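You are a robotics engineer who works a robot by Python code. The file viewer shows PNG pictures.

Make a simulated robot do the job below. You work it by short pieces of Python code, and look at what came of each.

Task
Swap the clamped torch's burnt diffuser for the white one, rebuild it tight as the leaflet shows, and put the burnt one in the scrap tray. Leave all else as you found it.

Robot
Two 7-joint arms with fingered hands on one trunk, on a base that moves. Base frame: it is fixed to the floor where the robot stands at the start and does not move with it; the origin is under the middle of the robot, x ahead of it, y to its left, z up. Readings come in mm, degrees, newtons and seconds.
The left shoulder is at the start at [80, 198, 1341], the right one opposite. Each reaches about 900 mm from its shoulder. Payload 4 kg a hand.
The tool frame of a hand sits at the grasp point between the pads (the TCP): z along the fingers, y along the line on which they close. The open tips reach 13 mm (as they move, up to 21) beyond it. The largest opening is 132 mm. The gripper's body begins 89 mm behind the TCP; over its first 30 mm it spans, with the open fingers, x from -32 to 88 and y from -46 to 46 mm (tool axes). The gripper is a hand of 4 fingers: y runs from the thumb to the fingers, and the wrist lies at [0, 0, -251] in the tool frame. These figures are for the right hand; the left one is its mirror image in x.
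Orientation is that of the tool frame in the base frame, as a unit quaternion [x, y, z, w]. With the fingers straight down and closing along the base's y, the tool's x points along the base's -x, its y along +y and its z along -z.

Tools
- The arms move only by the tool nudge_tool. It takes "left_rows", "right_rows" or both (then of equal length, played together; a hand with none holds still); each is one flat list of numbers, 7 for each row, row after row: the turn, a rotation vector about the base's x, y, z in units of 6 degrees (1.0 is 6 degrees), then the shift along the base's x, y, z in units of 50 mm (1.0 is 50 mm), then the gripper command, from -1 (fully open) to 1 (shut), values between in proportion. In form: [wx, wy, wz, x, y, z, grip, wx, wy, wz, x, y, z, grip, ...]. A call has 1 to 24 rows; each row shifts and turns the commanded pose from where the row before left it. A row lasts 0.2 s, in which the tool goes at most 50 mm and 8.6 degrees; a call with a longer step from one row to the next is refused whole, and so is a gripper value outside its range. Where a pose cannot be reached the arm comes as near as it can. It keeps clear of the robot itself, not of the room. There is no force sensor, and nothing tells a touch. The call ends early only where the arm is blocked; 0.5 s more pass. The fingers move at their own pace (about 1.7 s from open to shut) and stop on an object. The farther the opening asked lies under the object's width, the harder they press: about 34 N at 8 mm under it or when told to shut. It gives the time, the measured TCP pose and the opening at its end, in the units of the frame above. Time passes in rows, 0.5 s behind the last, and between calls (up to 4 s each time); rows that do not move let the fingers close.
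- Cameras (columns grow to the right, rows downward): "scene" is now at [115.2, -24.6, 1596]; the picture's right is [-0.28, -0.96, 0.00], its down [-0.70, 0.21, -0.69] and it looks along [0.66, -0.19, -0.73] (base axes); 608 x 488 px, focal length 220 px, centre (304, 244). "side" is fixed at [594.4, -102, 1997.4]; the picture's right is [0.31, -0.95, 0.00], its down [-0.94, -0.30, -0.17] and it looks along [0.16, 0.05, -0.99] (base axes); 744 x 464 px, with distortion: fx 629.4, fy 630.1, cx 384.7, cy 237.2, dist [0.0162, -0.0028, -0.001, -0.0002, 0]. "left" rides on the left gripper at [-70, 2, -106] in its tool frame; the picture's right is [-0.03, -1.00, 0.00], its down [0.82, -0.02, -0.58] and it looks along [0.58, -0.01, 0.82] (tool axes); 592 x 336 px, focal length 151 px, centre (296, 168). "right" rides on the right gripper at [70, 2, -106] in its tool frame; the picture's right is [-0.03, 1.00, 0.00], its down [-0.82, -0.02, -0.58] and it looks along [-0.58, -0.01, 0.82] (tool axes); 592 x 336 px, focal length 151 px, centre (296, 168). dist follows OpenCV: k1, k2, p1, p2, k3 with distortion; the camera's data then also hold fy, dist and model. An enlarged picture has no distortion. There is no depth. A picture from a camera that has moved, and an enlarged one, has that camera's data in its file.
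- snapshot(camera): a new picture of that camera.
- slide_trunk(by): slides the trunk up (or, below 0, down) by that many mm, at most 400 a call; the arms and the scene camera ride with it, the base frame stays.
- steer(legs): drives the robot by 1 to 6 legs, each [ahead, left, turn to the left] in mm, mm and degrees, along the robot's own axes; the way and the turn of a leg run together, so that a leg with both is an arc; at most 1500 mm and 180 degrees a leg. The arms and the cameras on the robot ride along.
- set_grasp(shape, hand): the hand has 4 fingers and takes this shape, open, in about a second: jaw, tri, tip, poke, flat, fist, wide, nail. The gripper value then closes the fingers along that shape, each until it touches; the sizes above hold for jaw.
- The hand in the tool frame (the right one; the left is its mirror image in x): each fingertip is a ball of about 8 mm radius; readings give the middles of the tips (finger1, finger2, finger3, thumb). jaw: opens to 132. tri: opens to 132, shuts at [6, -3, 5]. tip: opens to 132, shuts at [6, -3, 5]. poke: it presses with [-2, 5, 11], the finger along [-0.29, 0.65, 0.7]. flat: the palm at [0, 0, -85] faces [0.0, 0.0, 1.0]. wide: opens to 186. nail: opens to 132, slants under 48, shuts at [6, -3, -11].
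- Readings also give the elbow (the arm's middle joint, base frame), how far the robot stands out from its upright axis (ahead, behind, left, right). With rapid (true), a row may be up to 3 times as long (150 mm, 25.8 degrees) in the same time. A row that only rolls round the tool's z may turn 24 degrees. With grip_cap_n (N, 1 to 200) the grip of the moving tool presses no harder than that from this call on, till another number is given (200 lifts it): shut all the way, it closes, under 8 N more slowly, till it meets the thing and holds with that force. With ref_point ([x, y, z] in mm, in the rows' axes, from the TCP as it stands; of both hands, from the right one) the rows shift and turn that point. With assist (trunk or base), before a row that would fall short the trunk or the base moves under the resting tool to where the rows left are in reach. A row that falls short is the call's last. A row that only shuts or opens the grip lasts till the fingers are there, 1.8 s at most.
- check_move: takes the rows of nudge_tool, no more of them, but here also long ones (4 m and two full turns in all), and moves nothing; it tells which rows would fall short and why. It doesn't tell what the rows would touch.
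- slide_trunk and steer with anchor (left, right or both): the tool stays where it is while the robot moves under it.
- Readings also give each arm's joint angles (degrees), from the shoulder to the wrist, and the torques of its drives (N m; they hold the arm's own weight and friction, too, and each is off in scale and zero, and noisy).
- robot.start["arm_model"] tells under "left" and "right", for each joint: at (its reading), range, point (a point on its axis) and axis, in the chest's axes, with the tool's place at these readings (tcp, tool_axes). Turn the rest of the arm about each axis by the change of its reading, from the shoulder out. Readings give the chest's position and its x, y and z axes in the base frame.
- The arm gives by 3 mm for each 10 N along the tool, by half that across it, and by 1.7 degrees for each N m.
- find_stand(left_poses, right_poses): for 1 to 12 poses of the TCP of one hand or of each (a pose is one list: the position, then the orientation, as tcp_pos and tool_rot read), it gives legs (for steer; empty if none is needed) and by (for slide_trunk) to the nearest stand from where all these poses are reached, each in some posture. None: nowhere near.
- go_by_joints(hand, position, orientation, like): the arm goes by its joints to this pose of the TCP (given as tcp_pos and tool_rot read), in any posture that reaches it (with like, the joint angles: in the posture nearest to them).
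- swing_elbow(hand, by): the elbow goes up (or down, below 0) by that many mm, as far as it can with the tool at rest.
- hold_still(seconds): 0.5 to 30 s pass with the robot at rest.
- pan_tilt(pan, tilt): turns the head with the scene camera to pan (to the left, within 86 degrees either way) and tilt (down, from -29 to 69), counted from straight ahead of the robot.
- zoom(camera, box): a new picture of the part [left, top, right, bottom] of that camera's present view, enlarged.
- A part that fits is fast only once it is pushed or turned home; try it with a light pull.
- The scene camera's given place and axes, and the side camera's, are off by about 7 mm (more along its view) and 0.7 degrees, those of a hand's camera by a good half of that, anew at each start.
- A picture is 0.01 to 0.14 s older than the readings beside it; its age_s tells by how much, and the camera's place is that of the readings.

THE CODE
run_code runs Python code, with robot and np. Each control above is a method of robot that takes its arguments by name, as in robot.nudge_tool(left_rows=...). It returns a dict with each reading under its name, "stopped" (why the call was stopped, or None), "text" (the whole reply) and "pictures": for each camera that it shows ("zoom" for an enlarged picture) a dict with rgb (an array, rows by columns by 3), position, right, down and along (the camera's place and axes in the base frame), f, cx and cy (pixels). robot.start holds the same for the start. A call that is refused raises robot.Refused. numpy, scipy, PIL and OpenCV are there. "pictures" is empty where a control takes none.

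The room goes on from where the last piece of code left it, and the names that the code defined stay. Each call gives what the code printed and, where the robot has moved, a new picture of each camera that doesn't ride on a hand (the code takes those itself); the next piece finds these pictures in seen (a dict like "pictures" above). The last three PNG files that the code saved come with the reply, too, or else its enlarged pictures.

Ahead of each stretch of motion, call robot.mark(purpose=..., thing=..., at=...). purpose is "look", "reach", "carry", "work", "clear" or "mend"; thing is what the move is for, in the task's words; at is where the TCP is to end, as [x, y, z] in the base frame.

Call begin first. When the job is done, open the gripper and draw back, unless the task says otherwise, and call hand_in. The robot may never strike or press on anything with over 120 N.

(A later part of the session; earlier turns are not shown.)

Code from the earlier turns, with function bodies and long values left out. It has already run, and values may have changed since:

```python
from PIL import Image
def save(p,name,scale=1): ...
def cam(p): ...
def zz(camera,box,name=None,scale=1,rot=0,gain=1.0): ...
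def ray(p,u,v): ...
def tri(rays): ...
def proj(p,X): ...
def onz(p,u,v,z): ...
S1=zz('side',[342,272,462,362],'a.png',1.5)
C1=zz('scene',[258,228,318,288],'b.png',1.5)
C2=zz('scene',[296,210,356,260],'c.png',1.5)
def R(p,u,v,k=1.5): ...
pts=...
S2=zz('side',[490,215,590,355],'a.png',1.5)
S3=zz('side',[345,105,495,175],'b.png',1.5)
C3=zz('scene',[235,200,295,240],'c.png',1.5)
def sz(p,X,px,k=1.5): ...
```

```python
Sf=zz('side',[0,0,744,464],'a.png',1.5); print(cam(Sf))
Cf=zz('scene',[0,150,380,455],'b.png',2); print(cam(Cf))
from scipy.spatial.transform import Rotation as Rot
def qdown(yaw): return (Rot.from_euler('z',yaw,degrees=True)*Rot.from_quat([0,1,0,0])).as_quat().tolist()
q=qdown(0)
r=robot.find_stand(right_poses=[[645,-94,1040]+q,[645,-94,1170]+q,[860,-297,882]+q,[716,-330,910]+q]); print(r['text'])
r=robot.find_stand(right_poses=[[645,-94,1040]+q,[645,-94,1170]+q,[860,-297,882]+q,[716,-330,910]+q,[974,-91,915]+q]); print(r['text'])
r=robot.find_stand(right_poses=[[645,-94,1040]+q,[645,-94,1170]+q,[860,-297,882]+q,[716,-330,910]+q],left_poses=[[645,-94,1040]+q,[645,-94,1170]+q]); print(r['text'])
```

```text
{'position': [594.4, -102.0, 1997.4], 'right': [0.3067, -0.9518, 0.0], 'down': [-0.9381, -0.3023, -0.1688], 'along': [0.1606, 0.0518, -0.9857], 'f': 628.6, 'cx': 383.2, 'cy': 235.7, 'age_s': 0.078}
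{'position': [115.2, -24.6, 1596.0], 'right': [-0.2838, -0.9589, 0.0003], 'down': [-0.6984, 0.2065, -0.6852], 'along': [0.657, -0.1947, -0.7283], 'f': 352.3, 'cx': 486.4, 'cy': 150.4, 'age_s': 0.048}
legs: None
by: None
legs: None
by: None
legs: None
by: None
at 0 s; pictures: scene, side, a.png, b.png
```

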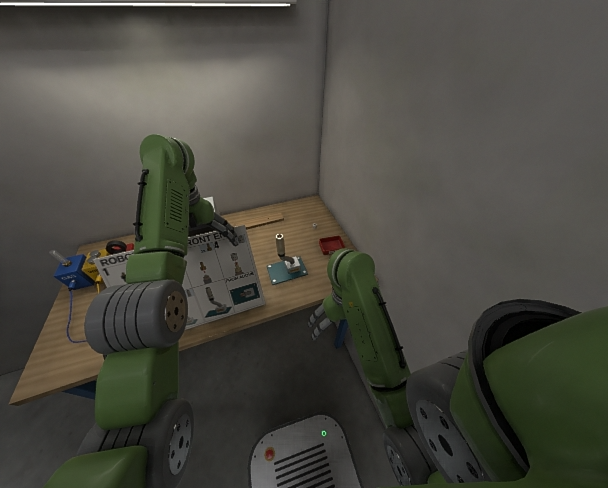

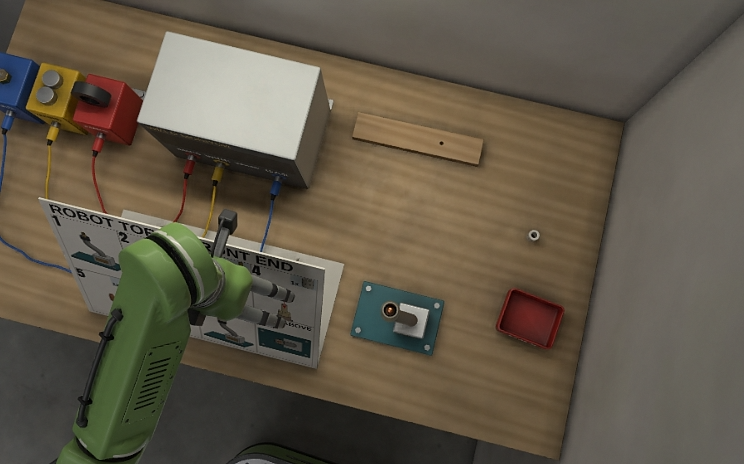

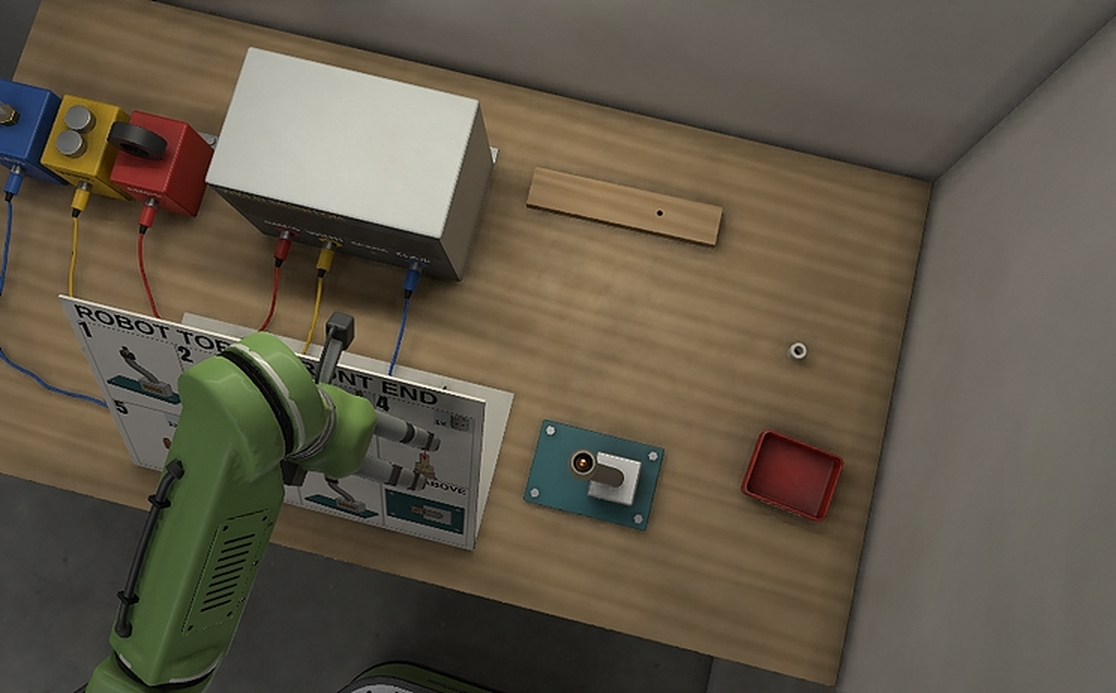

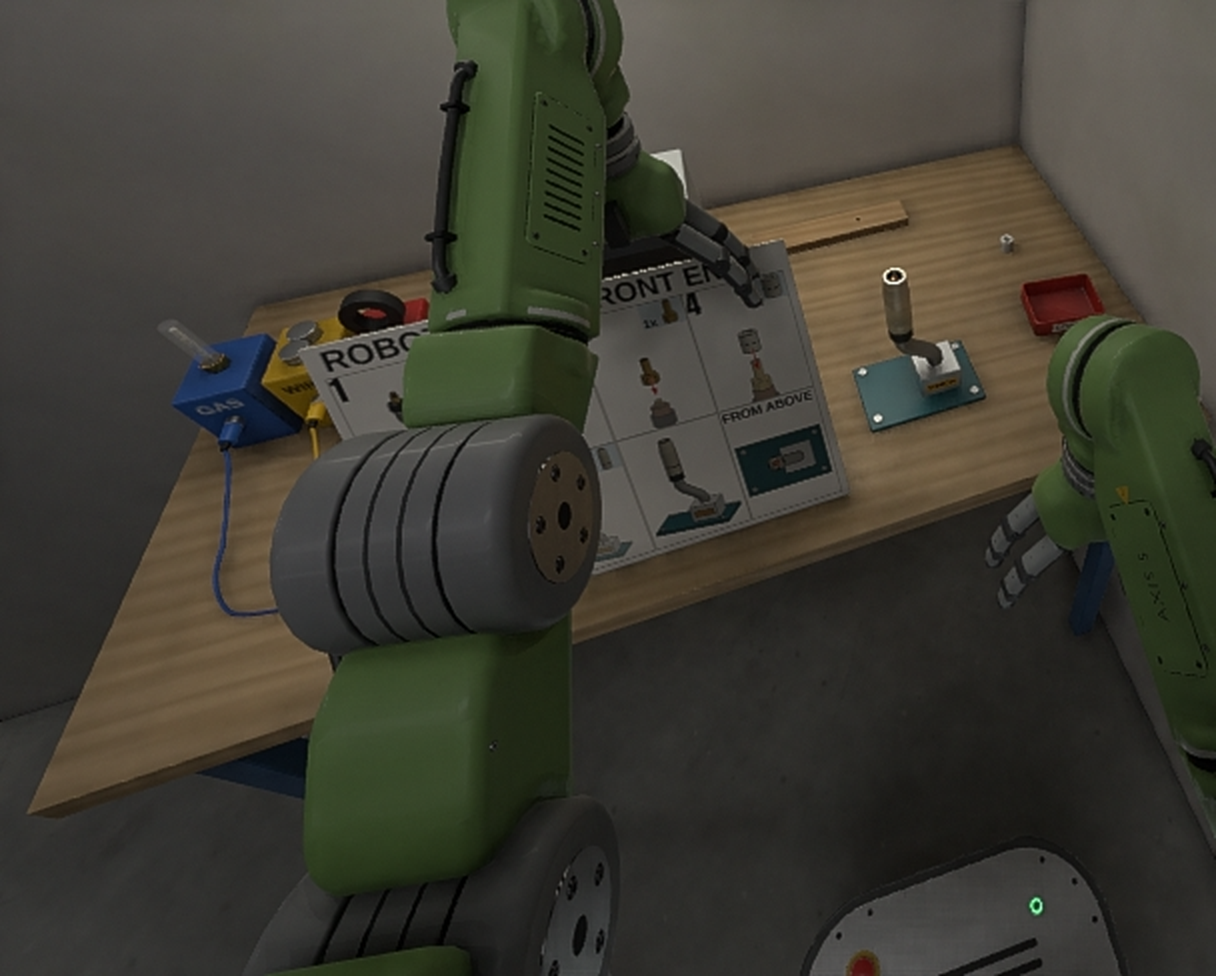

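```python
print('leaf top right',tri([R(Sf,484,401),R(Cf,782,241,2)]))
print('leaf top left',tri([R(Sf,60,296),R(Cf,299,347,2)]))
print('leaf bottom right',tri([R(Sf,474,549),R(Cf,847,493,2)]))
for uv in [(0,474),(400,570),(836,685),(932,183)]: print('table',onz(Sf,uv[0]/1.5,uv[1]/1.5,868))
print('table left front', onz(Cf,27/2,810/2,868))
for P in [[645,-94,1040],[645,-94,1170],[860,-297,882],[716,-330,910],[974,-91,915]]:
    r=robot.find_stand(right_poses=[P+q]); print(P,r['text'].replace('\n',' | '))
    r=robot.find_stand(left_poses=[P+q]); print('   L',r['text'].replace('\n',' | '))
AM=robot.start['arm_model']
def fk(hand,qs,full=False):
    m=AM[hand]; T=np.eye(4); P=[]
    for i in range(7):
        a=np.array(m['axis'][i]);a=a/np.linalg.norm(a);p=np.array(m['point'][i])
        P.append(T[:3,:3]@p+T[:3,3])
        Rm=Rot.from_rotvec(a*np.radians(qs[i]-m['at'][i])).as_matrix()
        A=np.eye(4);A[:3,:3]=Rm;A[:3,3]=p-Rm@p
        T=T@A
    tcp=T[:3,:3]@np.array(m['tcp'])+T[:3,3]; Rt=T[:3,:3]@np.array(m['tool_axes']).T
    return (tcp,Rt,np.array(P)) if full else (tcp,Rt)
from scipy.optimize import least_squares
def ik(hand,pos,Rt,q0,w=0.002):
    lo,hi=np.array(AM[hand]['range']).T
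    q0=np.clip(q0,lo+0.01,hi-0.01)
    def f(x):
        p,Rm=fk(hand,x); return np.r_[p-pos, 300*Rot.from_matrix(Rm@Rt.T).as_rotvec(), w*(x-q0)]
    s=least_squares(f,q0,bounds=(lo,hi),max_nfev=80); return s.x,np.linalg.norm(s.fun[:6])
Rd=Rot.from_quat([0,1,0,0]).as_matrix()
import time;t=time.time()
for z in [-100,-150,-200,-250,-300,-350,-400,-450,-500]:
    s=''
    for x in range(250,800,50):
        qq,e=ik('right',np.array([x,-198,z]),Rd,np.array(AM['right']['at'])); s+=' %5.0f'%e
    print(z,s)
print(time.time()-t)
```

```text
leaf top right (array([ 667.66627129,    9.47677022, 1130.01149951]), [0.7006606308758221, 0.7006606308758133])
leaf top left (array([ 639.59789487,  415.29908477, 1137.73705614]), [2.602307311375592, 2.602307311375882])
leaf bottom right (array([ 5.21609820e+02, -1.58287308e-01,  8.77686795e+02]), [1.7651298299447018, 1.7651298299446958])
table [430.46809934 563.36282396 868.        ]
table [471.36057586  73.12863157 868.        ]
table [ 503.40128076 -445.812376    868.        ]
table [1122.3098414 -402.4411031  868.       ]
table left front [432.38119252 713.98976615 868.        ]
[645, -94, 1040] legs: [[75.0, 0.0, 0.0]] | by: 0.0
   L legs: [[150.0, 0.0, 0.0]] | by: 0.0
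[645, -94, 1170] legs: [[75.0, -75.0, 0.0]] | by: 0.0
   L legs: [[75.0, 0.0, 0.0], [0.0, 0.0, -15.0]] | by: 0.0
[860, -297, 882] legs: [[300.0, 0.0, 0.0]] | by: -100.0
   L legs: [[375.0, -75.0, 0.0], [0.0, 0.0, -30.0]] | by: 0.0
[716, -330, 910] legs: [[150.0, 0.0, 0.0]] | by: -100.0
   L legs: [[225.0, -150.0, 0.0], [0.0, 0.0, -15.0]] | by: -100.0
[974, -91, 915] legs: [[450.0, 0.0, 0.0]] | by: 0.0
   L legs: [[450.0, -75.0, 0.0]] | by: 0.0
-100    195   175   166   169   135    91    55    35     2     0    33
-150    160   142   132   134   122    70    28     9     0     0    26
-200    126   108    97    99    88    52     6     0     0     0    21
-250     91    74    63    64    53    25     0     0     0     0    20
-300     55    39    28    28    16     0     0     0     0     0    21
-350     19     3     0     0     0     0     0     0     0     0    25
-400      0     0     0     0     0     0     0     0     0     0    33
-450      0     0     0     0     0     0     0     0     0     5    43
-500      0     0     0     0     0     0     0     0     0    19    56
22.578770875930786
at 0 s; pictures: scene, side
```

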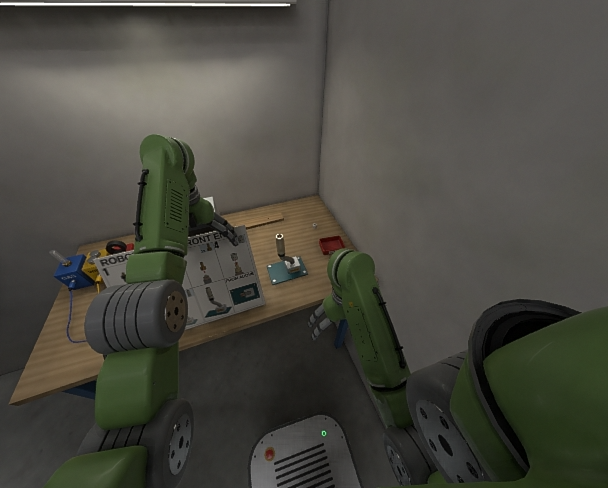

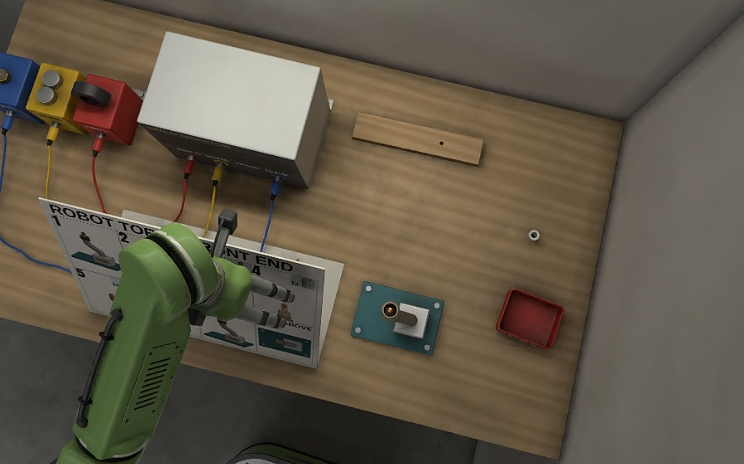

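```python
# planar model: q2,q3,q4 + fixed wrist solutions
m=AM['right']
# sample joint 2,3,4,5,6 such that tool is vertical
def vert_solutions():
    out=[]
    for pitch in np.arange(-60,61,2.0):   # change of q2+q3+q4
        q0=np.array(m['at']);q0[0]=0;q0[3]+=pitch
        best=None
        for s0 in [(108,161),(150,100),(60,150),(-108,-161)]:
            def f(x):
                qq=q0.copy();qq[4:6]=x
                return fk('right',qq)[1][:,2]-np.array([0,0,-1])
            s=least_squares(f,np.array(s0,float),bounds=([-164,-164],[164,164]))
            if np.linalg.norm(s.fun)<2e-3: best=s.x;break
        out.append((pitch,best))
    return out
VS=vert_solutions()
for p,b in VS[::3]: print(p, None if b is None else b.round(0))
```

```text
-60.0 [162.  67.]
-54.0 [159.  75.]
-48.0 [156.  82.]
-42.0 [153.  90.]
-36.0 [150.  98.]
-30.0 [146. 106.]
-24.0 [142. 114.]
-18.0 [137. 124.]
-12.0 [131. 134.]
-6.0 [122. 145.]
0.0 [108. 162.]
6.0 None
12.0 None
18.0 None
24.0 None
30.0 None
36.0 None
42.0 None
48.0 None
54.0 None
60.0 None
at 0 s; pictures: none, as the robot has not moved
```

```python
pts=[]
for pitch,b in VS:
    if b is None: continue
    for q2 in np.arange(-66,124.1,3):
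        for q3 in list(np.arange(-26,95,5))+[95]:
            q4=(m['at'][1]+m['at'][2]+m['at'][3]+pitch)-q2-q3
            if 2<=q4<=147: pts.append((q2,q3,q4,b[0],b[1],pitch))
pts=np.array(pts);print(len(pts))
# fast planar fk
P=np.array(m['point']); dirx=np.array([0.9993,0.0378])
def pl(p): return complex((np.array(p)[:2]-P[0,:2])@dirx, p[2])
c2,c3,c4,cw=pl(P[1]),pl(P[2]),pl(P[3]),pl(P[5])
d2=np.radians(pts[:,0]-m['at'][1]);d3=d2+np.radians(pts[:,1]-m['at'][2]);d4=d3+np.radians(pts[:,2]-m['at'][3])
W=c2+(c3-c2)*np.exp(1j*d2)+(c4-c3)*np.exp(1j*d3)+(cw-c4)*np.exp(1j*d4)
rr=W.real;zt=W.imag-251.3
for z in range(-150,-640,-20):
    s=(abs(zt-z)<3)&(rr>0)
    if s.any(): print(z, round(rr[s].min()), round(rr[s].max()))
```

```text
29590
-150 567 639
-170 544 642
-190 551 644
-210 477 646
-230 468 647
-250 458 647
-270 446 647
-290 424 645
-310 399 644
-330 361 642
-350 233 639
-370 194 636
-390 83 632
-410 75 627
-430 67 621
-450 66 616
-470 44 609
-490 29 602
-510 0 593
-530 6 584
-550 3 574
-570 4 564
-590 7 551
-610 3 539
-630 1 525
at 0 s; pictures: none, as the robot has not moved
```

```python
robot.mark(purpose='reach',thing="torch's nozzle",at=[556,-243,1076])
r=robot.slide_trunk(by=90); print(r['text'])
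th=np.radians(8); M=np.array([[np.sin(th),-(1-np.cos(th))],[1-np.cos(th),np.sin(th)]])/th
a,l=np.linalg.solve(M,[192,-105]); print(a,l)
if r['left_tcp_pos'][2]>1200:
    r=robot.steer(legs=[[float(a),float(l),8.0]]); print(r['text'])
last=r
```

```text
time_s: 1.7
left_tcp_pos: [602.9, 120.4, 1230.4]
left_tool_rot: [0.001, 1.0, 0.0, -0.001]
left_gripper_width: 131.9
left_shape: jaw
left_fingertips: [[-18.0, 73.3, 5.0], [18.5, 73.7, 4.5], [17.7, -73.0, 4.4], [-17.9, -74.7, 5.2]]
left_joint angles: [-8.4, 33.9, 77.9, 4.3, 112.4, 156.6, -149.2]
left_joint torques: [3.33, 16.16, 11.82, 5.34, -0.22, 0.08, -0.03]
left_elbow: [313.7, 163.5, 1383.5]
right_tcp_pos: [339.7, -188.6, 1076.3]
right_tool_rot: [0.001, 1.0, 0.0, -0.001]
right_gripper_width: 131.9
right_shape: jaw
right_fingertips: [[17.9, 73.9, 5.9], [-18.6, 73.9, 5.8], [-18.2, -73.9, 5.3], [18.4, -73.7, 5.6]]
right_joint angles: [-2.2, -61.5, 92.9, 85.8, 109.0, 160.5, 21.2]
right_joint torques: [-1.14, 2.37, 10.59, 6.21, -0.29, 0.05, -0.13]
right_elbow: [51.0, -201.3, 1220.3]
trunk travel left (down, up): [-840.0, 0.0]
robot x, y, heading: [-1.6, 2.2, -0.1]
stands out: [698.0, 275.0, 275.0, 275.0]
chest position: [3.5, -0.3, 1424.4]
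chest axes: [[1.0, 0.0, -0.0019], [0.0, 1.0, 0.0002], [0.0019, -0.0002, 1.0]]
head pan, tilt: [-16.5, 46.6]
184.35758750333326 -118.23348744687623
time_s: 4.0
left_tcp_pos: [768.4, 101.7, 1230.2]
left_tool_rot: [-0.071, 0.997, 0.001, -0.002]
left_gripper_width: 131.9
left_shape: jaw
left_fingertips: [[-18.0, 73.3, 5.0], [18.5, 73.7, 4.5], [17.7, -73.0, 4.4], [-17.9, -74.7, 5.2]]
left_joint angles: [-8.4, 33.8, 78.0, 4.2, 112.3, 156.7, -149.3]
left_joint torques: [3.27, 15.66, 12.0, 4.96, -0.18, 0.01, -0.04]
left_elbow: [479.6, 100.5, 1381.5]
right_tcp_pos: [554.0, -241.8, 1076.7]
right_tool_rot: [-0.071, 0.997, 0.0, -0.002]
right_gripper_width: 131.9
right_shape: jaw
right_fingertips: [[17.9, 73.9, 5.9], [-18.6, 73.9, 5.8], [-18.2, -73.9, 5.3], [18.4, -73.7, 5.6]]
right_joint angles: [-2.1, -61.8, 93.1, 85.9, 108.9, 160.6, 21.0]
right_joint torques: [-1.35, 2.45, 9.97, 6.48, -0.14, 0.0, -0.03]
right_elbow: [265.1, -293.9, 1222.2]
trunk travel left (down, up): [-835.0, 5.0]
robot x, y, heading: [187.0, -98.1, 7.9]
stands out: [700.0, 275.0, 275.0, 275.0]
chest position: [193.8, -102.9, 1425.9]
chest axes: [[0.99, 0.1408, -0.004], [-0.1408, 0.99, 0.001], [0.0041, -0.0005, 1.0]]
head pan, tilt: [-16.5, 46.6]
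at 4 s; pictures: scene, side
```

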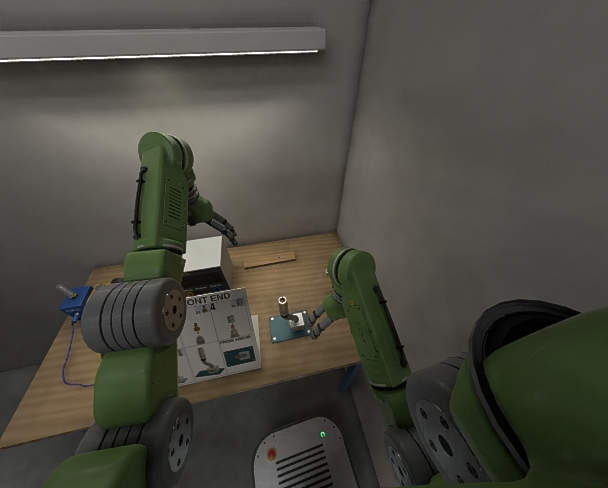

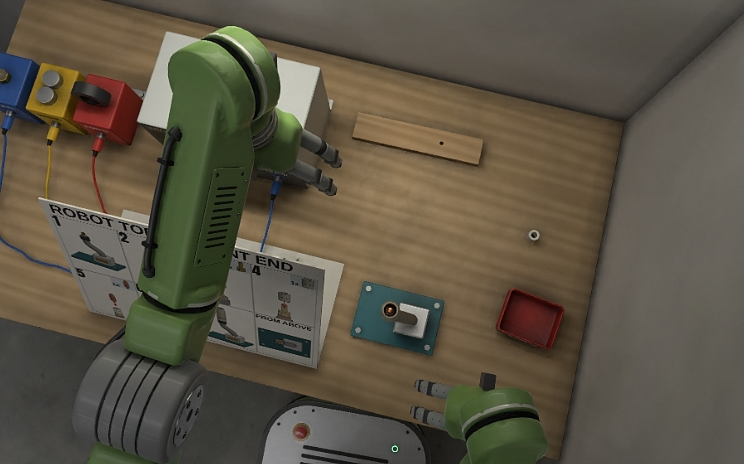

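```python
zz('side',[65,260,145,330],'a.png',1.5,0,1.5)
r=robot.snapshot(camera='left'); L0=r['pictures']['left']; save(L0,'b.png',2); print(cam(L0))
r=robot.snapshot(camera='right'); R0=r['pictures']['right']; save(R0,'c.png',2); print(cam(R0))
print(proj(L0,[645,-94,1073]),proj(R0,[645,-94,1073]))
```

```text
{'position': [839.2, 112.1, 1336.0], 'right': [0.1653, -0.9862, 0.0007], 'down': [-0.803, -0.1342, 0.5807], 'along': [-0.5726, -0.0967, -0.8141], 'f': 151.2, 'cx': 296.0, 'cy': 168.0, 'age_s': 0.02}
{'position': [484.6, -250.2, 1182.3], 'right': [-0.1166, 0.9932, 0.0015], 'down': [0.8127, 0.0945, 0.5751], 'along': [0.571, 0.0682, -0.8182], 'f': 151.2, 'cx': 296.0, 'cy': 168.0, 'age_s': 0.04}
[370.87820486 181.52294026] [403.49809178 232.89075763]
at 4 s; pictures: a.png, b.png, c.png
```

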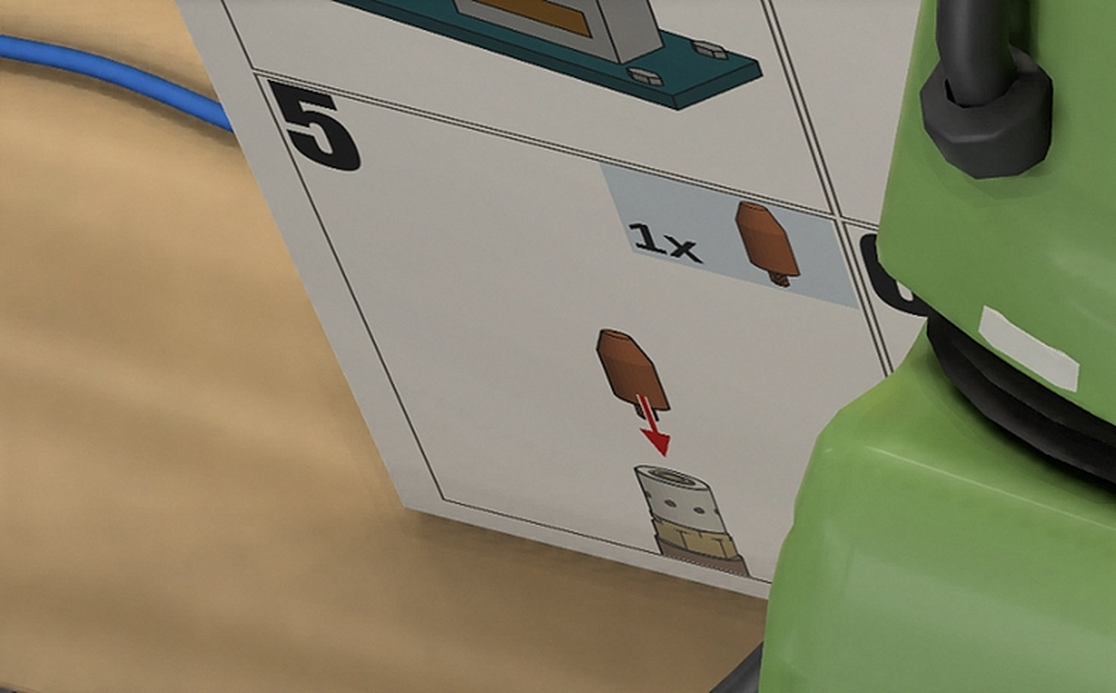

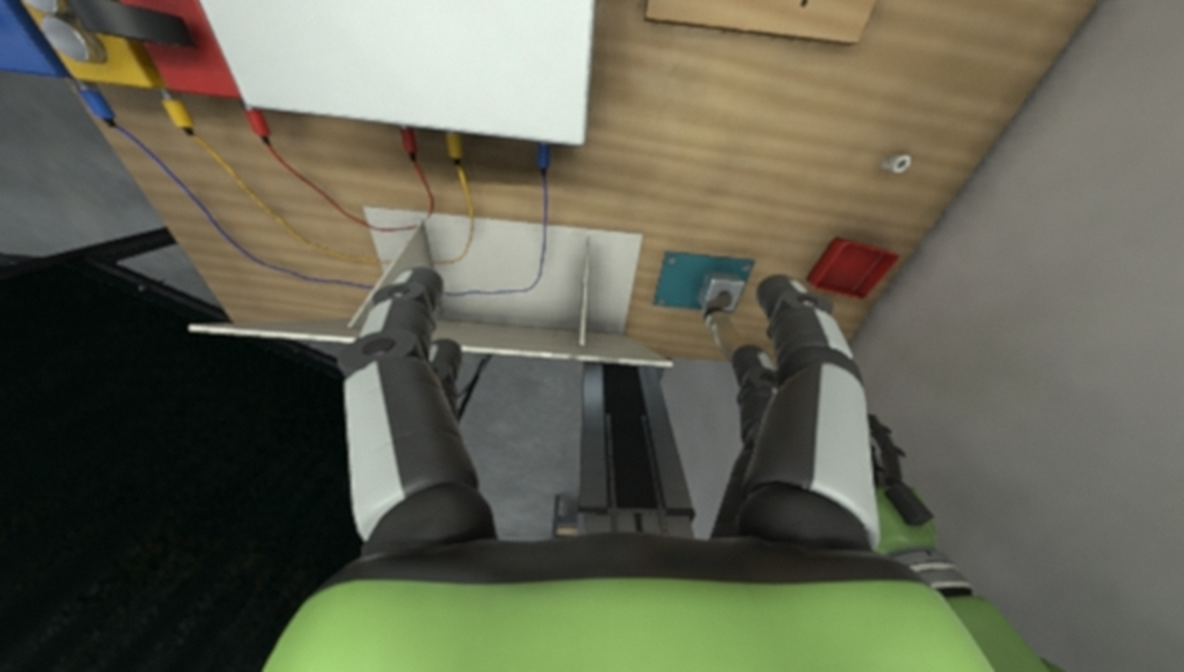

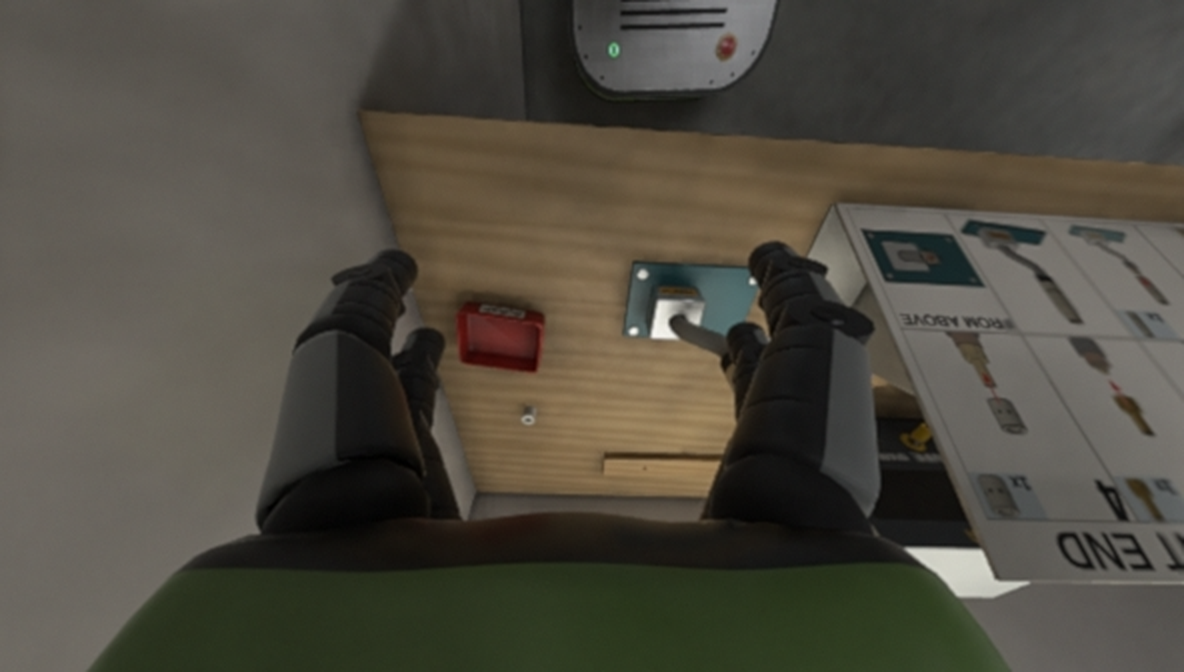

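```python
import cv2
from PIL import ImageDraw
SIZE={'scene':(608,488),'side':(744,464),'left':(592,336),'right':(592,336)}
def zat(camera,X,mag=6,base=None):
    base=base or robot.snapshot(camera=camera)['pictures'][camera]
    u,v=proj(base,X); W,H=SIZE[camera]; w,h=W/mag,H/mag
    l=min(max(u-w/2,0),W-w); t=min(max(v-h/2,0),H-h)
    return robot.zoom(camera=camera,box=[float(l),float(t),float(l+w),float(t+h)])['pictures']['zoom']
def crop(p,c,half,scale,gain=1.0,marks=(),grid=10):
    a=np.clip(np.array(p['rgb']).astype(float)*gain,0,255).astype('uint8')
    hx,hy=(half,half) if np.isscalar(half) else half
    u0,v0=int(round(c[0]))-hx,int(round(c[1]))-hy
    im=Image.fromarray(a).crop((u0,v0,u0+2*hx,v0+2*hy)).resize((2*hx*scale,2*hy*scale),Image.BICUBIC)
    d=ImageDraw.Draw(im)
    if grid:
        for u in range((u0//grid+1)*grid,u0+2*hx,grid):
            x=(u-u0+.5)*scale; d.line([x,0,x,5],fill='yellow')
            if u%(2*grid)==0: d.text((x-8,6),str(u),fill='yellow')
        for v in range((v0//grid+1)*grid,v0+2*hy,grid):
            y=(v-v0+.5)*scale; d.line([0,y,5,y],fill='yellow')
            if v%(2*grid)==0: d.text((7,y-5),str(v),fill='yellow')
    for mk in marks:
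        x,y=(mk[0]-u0+.5)*scale,(mk[1]-v0+.5)*scale
        d.line([x-4,y,x+4,y],fill='red');d.line([x,y-4,x,y+4],fill='red')
    return im
def sheet(ims,name,cols=4):
    w=max(i.width for i in ims);h=max(i.height for i in ims);rows=(len(ims)+cols-1)//cols
    S=Image.new('RGB',(w*min(cols,len(ims)),h*rows))
    for k,i in enumerate(ims): S.paste(i,((k%cols)*w,(k//cols)*h))
    S.save(name)
LM={'b1':[679.3,-45,883.4],'b2':[687.9,-169,882],'b3':[613,-173.8,883.1],'b4':[604.5,-50,884.1],'noz':[645,-94.5,1073.4],'white':[860.2,-297.5,889.7],'hole':[974.2,-91,885]}
def collect(camera,names,name,half=35,scale=4):
    base=robot.snapshot(camera=camera)['pictures'][camera]; out={};ims=[]
    for n in names:
        p=zat(camera,LM[n],base=base); c=proj(p,LM[n]); out[n]=p
        im=crop(p,c,half,scale,1.3,[c]); ImageDraw.Draw(im).text((100,im.height-14),n+' %.1f %.1f'%tuple(c),fill='white'); ims.append(im)
    sheet(ims,name); return out
PL0=collect('left',['b1','b2','b4','white','hole'],'a.png')
PR0=collect('right',['b2','b3','b4','white','hole'],'b.png')
PC0=collect('scene',['b1','b2','b3','b4','noz','hole'],'c.png')
```

```text
at 4 s; pictures: a.png, b.png, c.png
```

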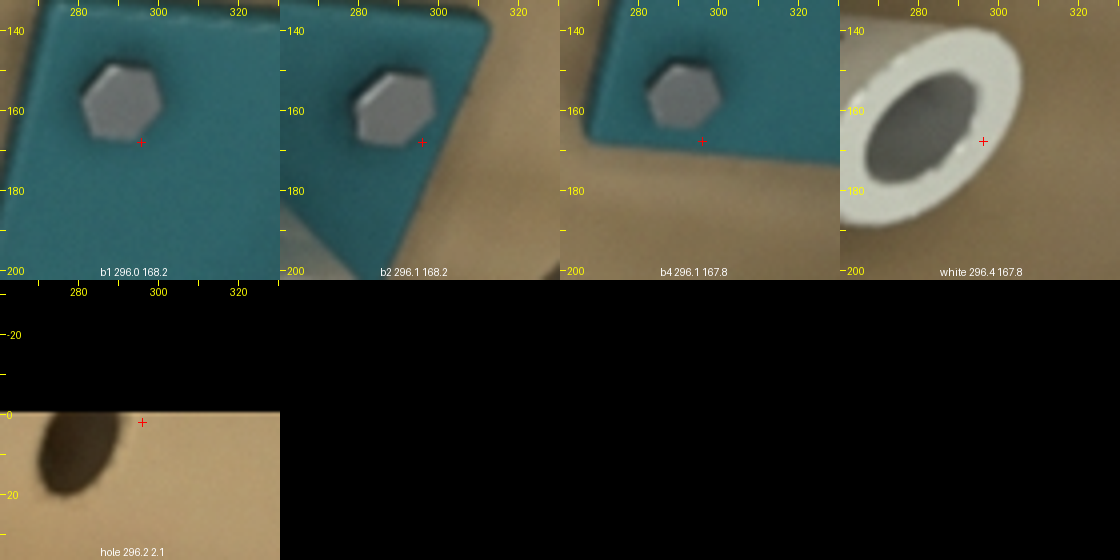

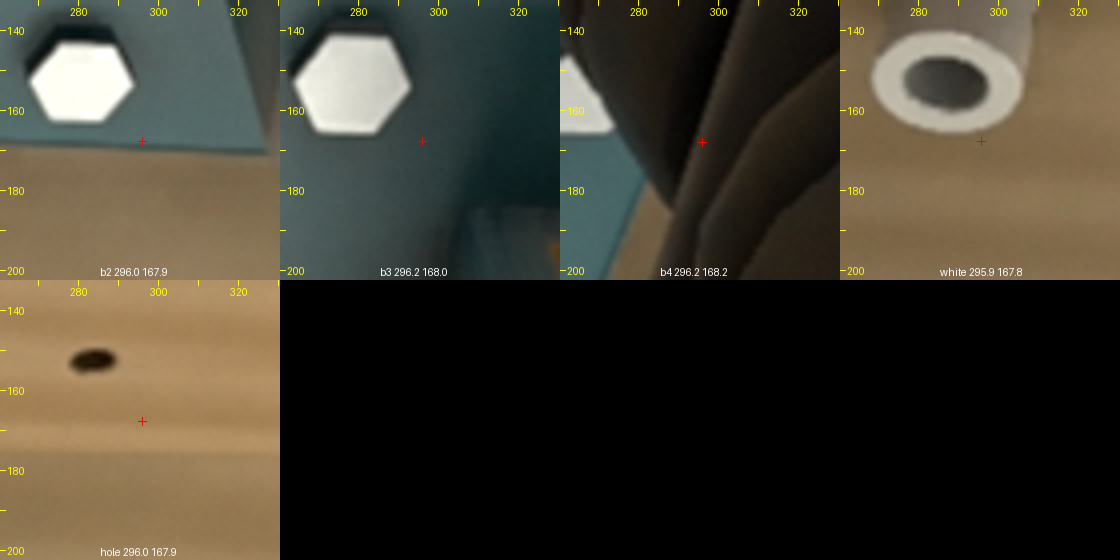

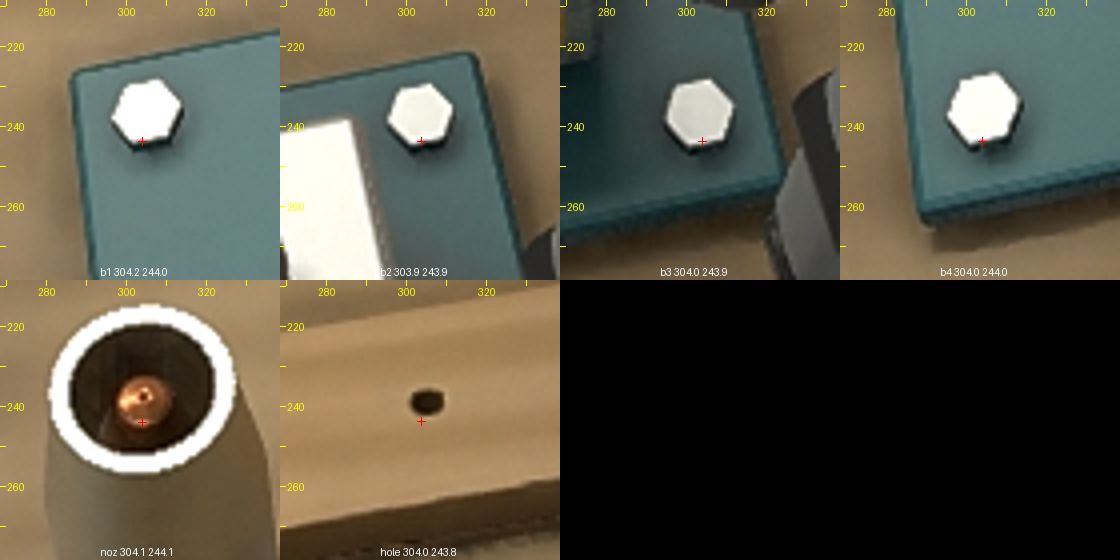

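```python
OBS=[]
def add(camn,view,p,n,u,v,k=1.0,sig=0.6):
    OBS.append(dict(cam=camn,view=view,p={kk:p[kk] for kk in ('position','right','down','along','f','cx','cy')},n=n,uv=np.array([(u+.5)/k-.5,(v+.5)/k-.5]),sig=sig))
for n,(a,b) in {'noz':((466,291),(351.5,100)),'b1':((299,127),(231,466)),'b2':((826,258),(583,368)),'b3':((751,581),(657,533)),'b4':((218,447),(289,643))}.items():
    add('side','s',S1,n,*a,1.5,1.0); add('scene','c0',C1,n,*b,1.5,1.0)
add('side','s',S2,'white',529,99,1.5,1.0);add('scene','c0',C2,'white',290,215,1.5,1.0)
add('side','s',S3,'hole',718,369,1.5,1.0);add('scene','c0',C3,'hole',504,344,1.5,1.0)
for n,uv in {'b1':(290.8,158),'b2':(289.2,159.7),'b4':(291.5,156.5),'white':(280.5,164.3)}.items(): add('left','l0',PL0[n],n,*uv)
for n,uv in {'b2':(280.7,152.8),'b3':(278.5,153.3),'white':(287.2,152.8),'hole':(283.6,152.4)}.items(): add('right','r0',PR0[n],n,*uv)
for n,uv in {'b1':(305.2,236.4),'b2':(303.6,237),'b3':(303.3,236.6),'b4':(304.4,235.5),'noz':(304,235.4),'hole':(305.2,238.7)}.items(): add('scene','c1',PC0[n],n,*uv)
CAMS=['scene','side','left','right']
def corr(p,e,ev=None):
    Rm=np.array([p['right'],p['down'],p['along']],float).T
    pos=np.array(p['position'],float)+Rm@e[:3]; Rm=Rm@Rot.from_rotvec(np.radians(e[3:6])).as_matrix()
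    if ev is not None:
        pos=pos+ev[:3]; Rm=Rot.from_rotvec(np.radians(ev[3:])).as_matrix()@Rm
    o=dict(p); o.update(position=pos,right=Rm[:,0],down=Rm[:,1],along=Rm[:,2]); return o
EXTRA=[]   # extra residual functions f(E,L)
FIX={}     # landmarks with known position: name->(xyz,sigma)
def BA(verbose=True):
    global E,EV,COV
    names=sorted({o['n'] for o in OBS}); views=sorted({o['view'] for o in OBS})
    x0=np.r_[np.zeros(24),np.zeros(6*len(views)),np.concatenate([LM[n] for n in names])]
    def un(x):
        return ({c:x[6*i:6*i+6] for i,c in enumerate(CAMS)},{v:x[24+6*i:30+6*i] for i,v in enumerate(views)},{n:x[24+6*len(views)+3*i:][:3] for i,n in enumerate(names)})
    def f(x):
        e,ev,L=un(x); r=[]
        for o in OBS: r+=list((proj(corr(o['p'],e[o['cam']],ev[o['view']]),L[o['n']])-o['uv'])/o['sig'])
        for c in CAMS:
            s=np.array([4,4,6,.45,.45,.45])*(1 if c in('scene','side') else .6); r+=list(e[c]/s)
        for v in views:
            s=np.array([.4,.4,.4,.08,.08,.08]) if v!='c0' else np.array([2,2,.5,.08,.08,.2]); r+=list(ev[v]/s)
        for n,(X,s) in FIX.items():
            if n in L: r+=list((L[n]-np.array(X))/s)
        for g in EXTRA: r+=list(g(e,L))
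        return np.array(r)
    s=least_squares(f,x0); E,EV,L=un(s.x); COV=np.linalg.inv(s.jac.T@s.jac); sd=un(np.sqrt(np.diag(COV)))
    for n in names: LM[n]=L[n].copy()
    if verbose:
        print('cost',round(2*s.cost,1),'n',len(s.fun)-len(s.x))
        for c in CAMS: print(c,E[c].round(2),'+-',sd[0][c].round(2))
        for n in names: print(n,L[n].round(1),'+-',sd[2][n].round(1))
        rr=s.fun[:2*len(OBS)].reshape(-1,2)
        for o,r in zip(OBS,rr):
            if np.abs(r).max()>2.5: print('  big',o['view'],o['n'],r.round(1))
BA()
robot.mark(purpose='reach',thing="torch's nozzle",at=[640,-94,1105])
r=robot.set_grasp(shape='tri',hand='right'); last=r; print({k:v for k,v in r.items() if k.startswith('right')})
```

```text
cost 4.8 n 35
scene [ 1.85  3.43 -4.3  -0.17  0.02 -0.15] +- [2.36 2.7  2.97 0.18 0.18 0.2 ]
side [ 0.57 -1.14  0.95 -0.07  0.14  0.23] +- [2.95 3.21 3.94 0.2  0.19 0.19]
left [ 0.4  -0.4  -1.41  0.1   0.06  0.07] +- [1.97 2.1  2.48 0.23 0.21 0.2 ]
right [ 0.78  0.38  0.2   0.02  0.11 -0.04] +- [1.96 2.04 2.35 0.22 0.21 0.2 ]
b1 [681.4 -46.3 869.7] +- [2.3 2.1 3.4]
b2 [ 689.5 -172.   869.7] +- [2.3 2.1 3.5]
b3 [ 613.7 -176.8  870.2] +- [2.3 2.1 3.5]
b4 [605.7 -51.2 869.9] +- [2.3 2.1 3.5]
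hole [979.5 -93.2 872.3] +- [3.3 2.4 4.1]
noz [ 646.5  -96.  1064.2] +- [2.  1.8 2.8]
white [ 862.8 -301.8  878.9] +- [2.8 2.5 3.7]
{'right_tcp_pos': [549.0, -240.4, 1076.2], 'right_tool_rot': [-0.071, 0.997, -0.001, -0.001], 'right_gripper_width': 131.9, 'right_shape': 'tri', 'right_fingertips': [[17.9, 73.9, 5.9], [-18.6, 73.9, 5.8], [-18.2, -73.9, 5.3], [18.4, -73.7, 5.6]], 'right_joint angles': [-2.1, -61.8, 93.1, 85.9, 108.9, 160.6, 21.1], 'right_joint torques': [-0.95, 2.83, 10.12, 6.27, -0.2, 0.03, -0.08], 'right_elbow': [265.1, -293.9, 1222.2]}
at 5 s; pictures: scene, side
```

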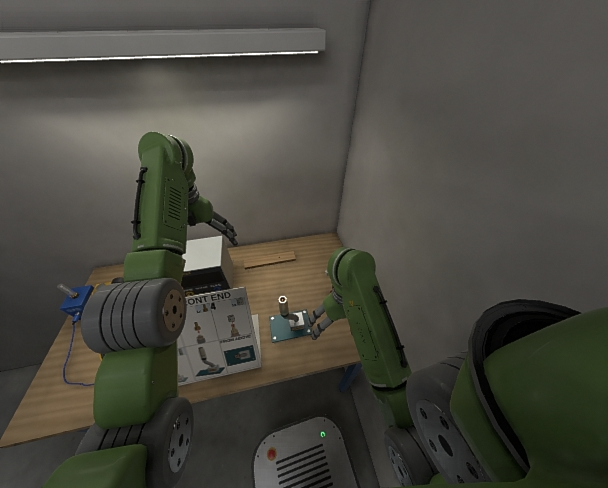

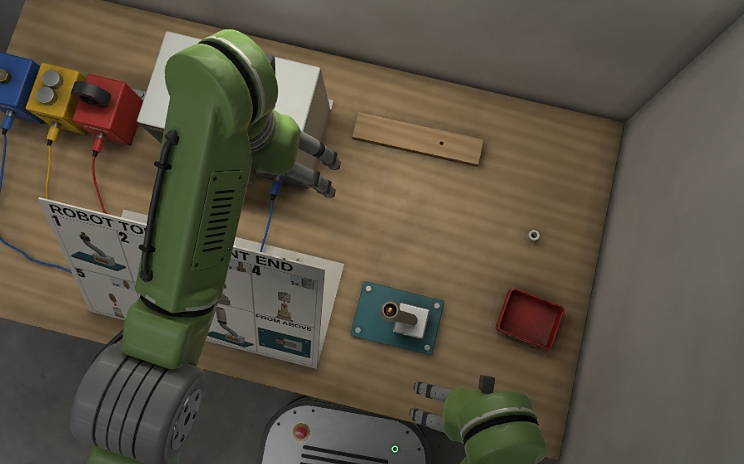

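```python
from scipy.spatial.transform import Slerp
from scipy.interpolate import splprep, splev
G={'left':-1.0,'right':-1.0}
def g_of(w): return float(np.clip(1-2*w/132.0,-1,1))
def pos(h): return np.array(last[h+'_tcp_pos'],float)
def rot(h): return Rot.from_quat(last[h+'_tool_rot'])
def Ryaw(y): return Rot.from_euler('z',y,degrees=True)*Rot.from_quat([0,1,0,0])
def yaw_of(Rr):
    yv=Rr.as_matrix()[:,1]; return np.degrees(np.arctan2(-yv[0],yv[1]))
def rounded(P,rad):
    P=[np.array(p,float) for p in P]; out=[P[0]]
    for i in range(1,len(P)-1):
        a,b,c=P[i-1],P[i],P[i+1]; r=min(rad,np.linalg.norm(b-a)*.5,np.linalg.norm(c-b)*.5)
        s=b+(a-b)/np.linalg.norm(a-b)*r; e=b+(c-b)/np.linalg.norm(c-b)*r
        for t in np.linspace(0,1,12): out.append((1-t)**2*s+2*t*(1-t)*b+t*t*e)
    out.append(P[-1]); return np.array(out)
def plan(h,way,dyaw=0.0,g=None,n=None,vmax=36,rad=30,level=True,ywin=(0,1),gwin=(0,1),p0=None,R0=None,ease=True):
    p0=pos(h) if p0 is None else np.array(p0,float); R0=rot(h) if R0 is None else R0
    C=rounded([p0]+list(way),rad); d=np.r_[0,np.cumsum(np.linalg.norm(np.diff(C,axis=0),axis=1))]
    if n is None: n=int(max(2,np.ceil(d[-1]/vmax*1.4),np.ceil(abs(dyaw)/8.0*1.45/(ywin[1]-ywin[0]))))
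    t=np.linspace(0,1,n+1)
    def ez(t): 
        t=np.clip(t,0,1); return 0.25*t+0.75*(3*t*t-2*t**3) if ease else t
    s=ez(t); Pp=np.array([np.interp(s*d[-1],d,C[:,k]) for k in range(3)]).T
    sy=ez((t-ywin[0])/(ywin[1]-ywin[0]))
    lev=(Ryaw(yaw_of(R0))*R0.inv()).as_rotvec() if level else np.zeros(3)
    Rs=[Rot.from_euler('z',dyaw*sy[i],degrees=True)*Rot.from_rotvec(lev*s[i])*R0 for i in range(n+1)]
    g0=G[h]; g1=g0 if g is None else g
    rows=[]
    for i in range(1,n+1):
        w=np.degrees((Rs[i]*Rs[i-1].inv()).as_rotvec())/6; dp=(Pp[i]-Pp[i-1])/50
        rows.append(list(w)+list(dp)+[g0+(g1-g0)*float(np.clip((t[i]-gwin[0])/(gwin[1]-gwin[0]),0,1))])
    return rows
def flat(rows): return [float(x) for r in rows for x in r]
def show(h):
    Rm=rot(h).as_matrix()
    print(h,'t',last['time_s'],'pos',last[h+'_tcp_pos'],'yaw %.1f'%yaw_of(rot(h)),'z',Rm[:,2].round(4),'w',last[h+'_gripper_width'],'\n   q',last[h+'_joint angles'],'tau',last[h+'_joint torques'],'\n   tips',last[h+'_fingertips'],'stopped',last['stopped'],'chest',last.get('chest position'))
def run(left=None,right=None,quiet=False,**kw):
    global last
    a={}
    if left is not None and right is not None:
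        n=max(len(left),len(right))
        left=left+[[0]*6+[left[-1][6]]]*(n-len(left)); right=right+[[0]*6+[right[-1][6]]]*(n-len(right))
    if left is not None: a['left_rows']=flat(left); G['left']=left[-1][6]
    if right is not None: a['right_rows']=flat(right); G['right']=right[-1][6]
    last=robot.nudge_tool(**a,**kw)
    if not quiet:
        for h,x in (('left',left),('right',right)):
            if x is not None: show(h)
    return last
def chk(left=None,right=None,**kw):
    a={}
    if left is not None: a['left_rows']=flat(left)
    if right is not None: a['right_rows']=flat(right)
    t=robot.check_move(**a,**kw)['text']; print(t); return t
print(last['text'])
def tcp_for(h,X,yaw,off):  # TCP such that tool point off is at X
    return np.array(X,float)-Ryaw(yaw).apply(off)
tgt=tcp_for('right',[646.5,-96,1097],8,[6,-3,5]); print(tgt)
rows=plan('right',[[570,-205,1105],tgt],g=g_of(66)); print(len(rows))
chk(right=rows)
```

```text
time_s: 4.9
left_tcp_pos: [767.7, 103.1, 1231.5]
left_tool_rot: [-0.071, 0.997, 0.0, -0.001]
left_gripper_width: 131.9
left_shape: jaw
left_fingertips: [[-18.0, 73.3, 5.0], [18.5, 73.7, 4.5], [17.7, -73.0, 4.4], [-17.9, -74.7, 5.2]]
left_joint angles: [-8.4, 33.8, 78.0, 4.2, 112.4, 156.7, -149.2]
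left_joint torques: [3.43, 15.87, 11.5, 5.07, 0.0, -0.11, -0.11]
left_elbow: [475.9, 105.1, 1380.3]
right_tcp_pos: [549.0, -240.4, 1076.2]
right_tool_rot: [-0.071, 0.997, -0.001, -0.001]
right_gripper_width: 131.9
right_shape: tri
right_fingertips: [[17.9, 73.9, 5.9], [-18.6, 73.9, 5.8], [-18.2, -73.9, 5.3], [18.4, -73.7, 5.6]]
right_joint angles: [-2.1, -61.8, 93.1, 85.9, 108.9, 160.6, 21.1]
right_joint torques: [-0.95, 2.83, 10.12, 6.27, -0.2, 0.03, -0.08]
right_elbow: [265.1, -293.9, 1222.2]
trunk travel left (down, up): [-835.0, 5.0]
robot x, y, heading: [186.8, -98.1, 7.9]
stands out: [698.0, 275.0, 275.0, 275.0]
chest position: [188.8, -102.4, 1425.8]
chest axes: [[0.99, 0.1409, -0.0018], [-0.1409, 0.99, 0.0002], [0.0018, 0.0001, 1.0]]
head pan, tilt: [-16.5, 46.6]
[ 652.02408911  -92.19415719 1102.        ]
8
right hand would fall short: row 2, 3 (row 2: joint 3, 6 at its end (1 is at the shoulder); short by 17.0 mm and 0.0 degrees; another posture of the arm reaches the last pose; with assist the robot looks for a place from which the rows are in reach)
right fingertips at the last pose, as now bent (base frame): [[625.0, -22.0, 1098.0], [660.0, -17.0, 1098.0], [681.0, -163.0, 1098.0], [645.0, -168.0, 1098.0]]
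at 5 s; pictures: scene, side
```

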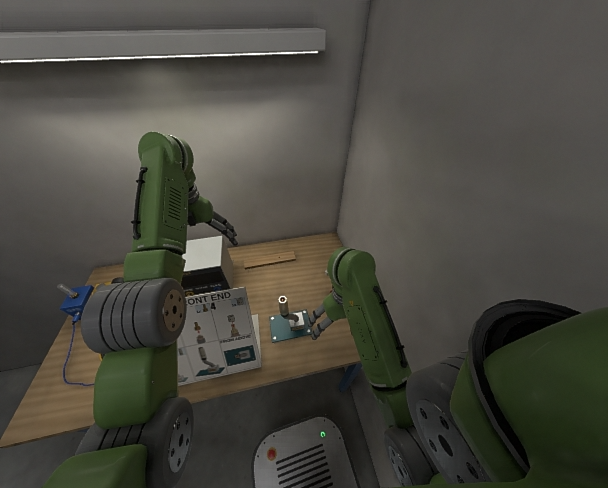

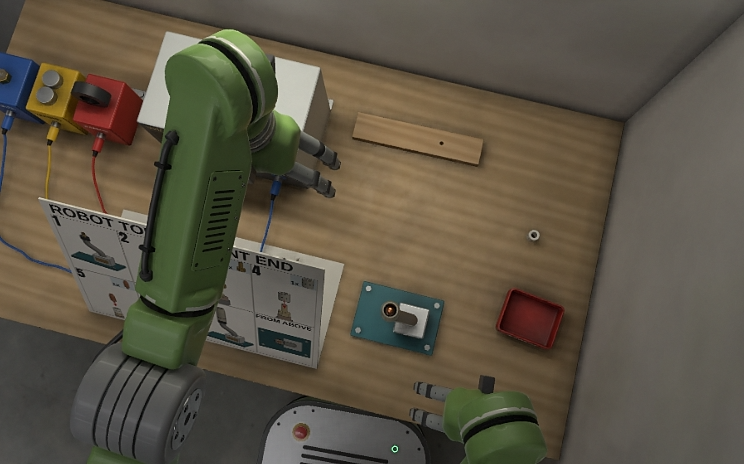

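```python
rows=plan('right',[[660,-200,1092],tgt],g=g_of(66),rad=60,gwin=(0,0.6)); print(len(rows))
t=chk(right=rows)
if 'short' not in t:
    robot.mark(purpose='reach',thing="torch's nozzle",at=[float(x) for x in tgt])
    run(right=rows)
    r=robot.snapshot(camera='right'); R1=r['pictures']['right']; save(R1,'a.png',2)
    zz('right',[196,110,396,240],'b.png',2,0,1.5)
```

```text
9
every row is in reach
right fingertips at the last pose, as now bent (base frame): [[625.0, -22.0, 1098.0], [660.0, -17.0, 1098.0], [681.0, -163.0, 1098.0], [645.0, -168.0, 1098.0]]
right t 7.7 pos [652.6, -92.6, 1103.8] yaw 8.1 z [-2.e-03 -1.e-04 -1.e+00] w 66.0 
   q [-20.3, -17.8, 87.8, 48.4, 104.7, 165.1, 35.0] tau [-0.88, 9.78, 12.34, 6.04, -0.2, 0.05, -0.12] 
   tips [[18.5, 41.2, 4.9], [-17.9, 41.4, 5.0], [-17.8, -41.3, 5.6], [18.3, -41.0, 4.6]] stopped None chest [189.9, -101.4, 1426.0]
at 8 s; pictures: scene, side, a.png, b.png
```

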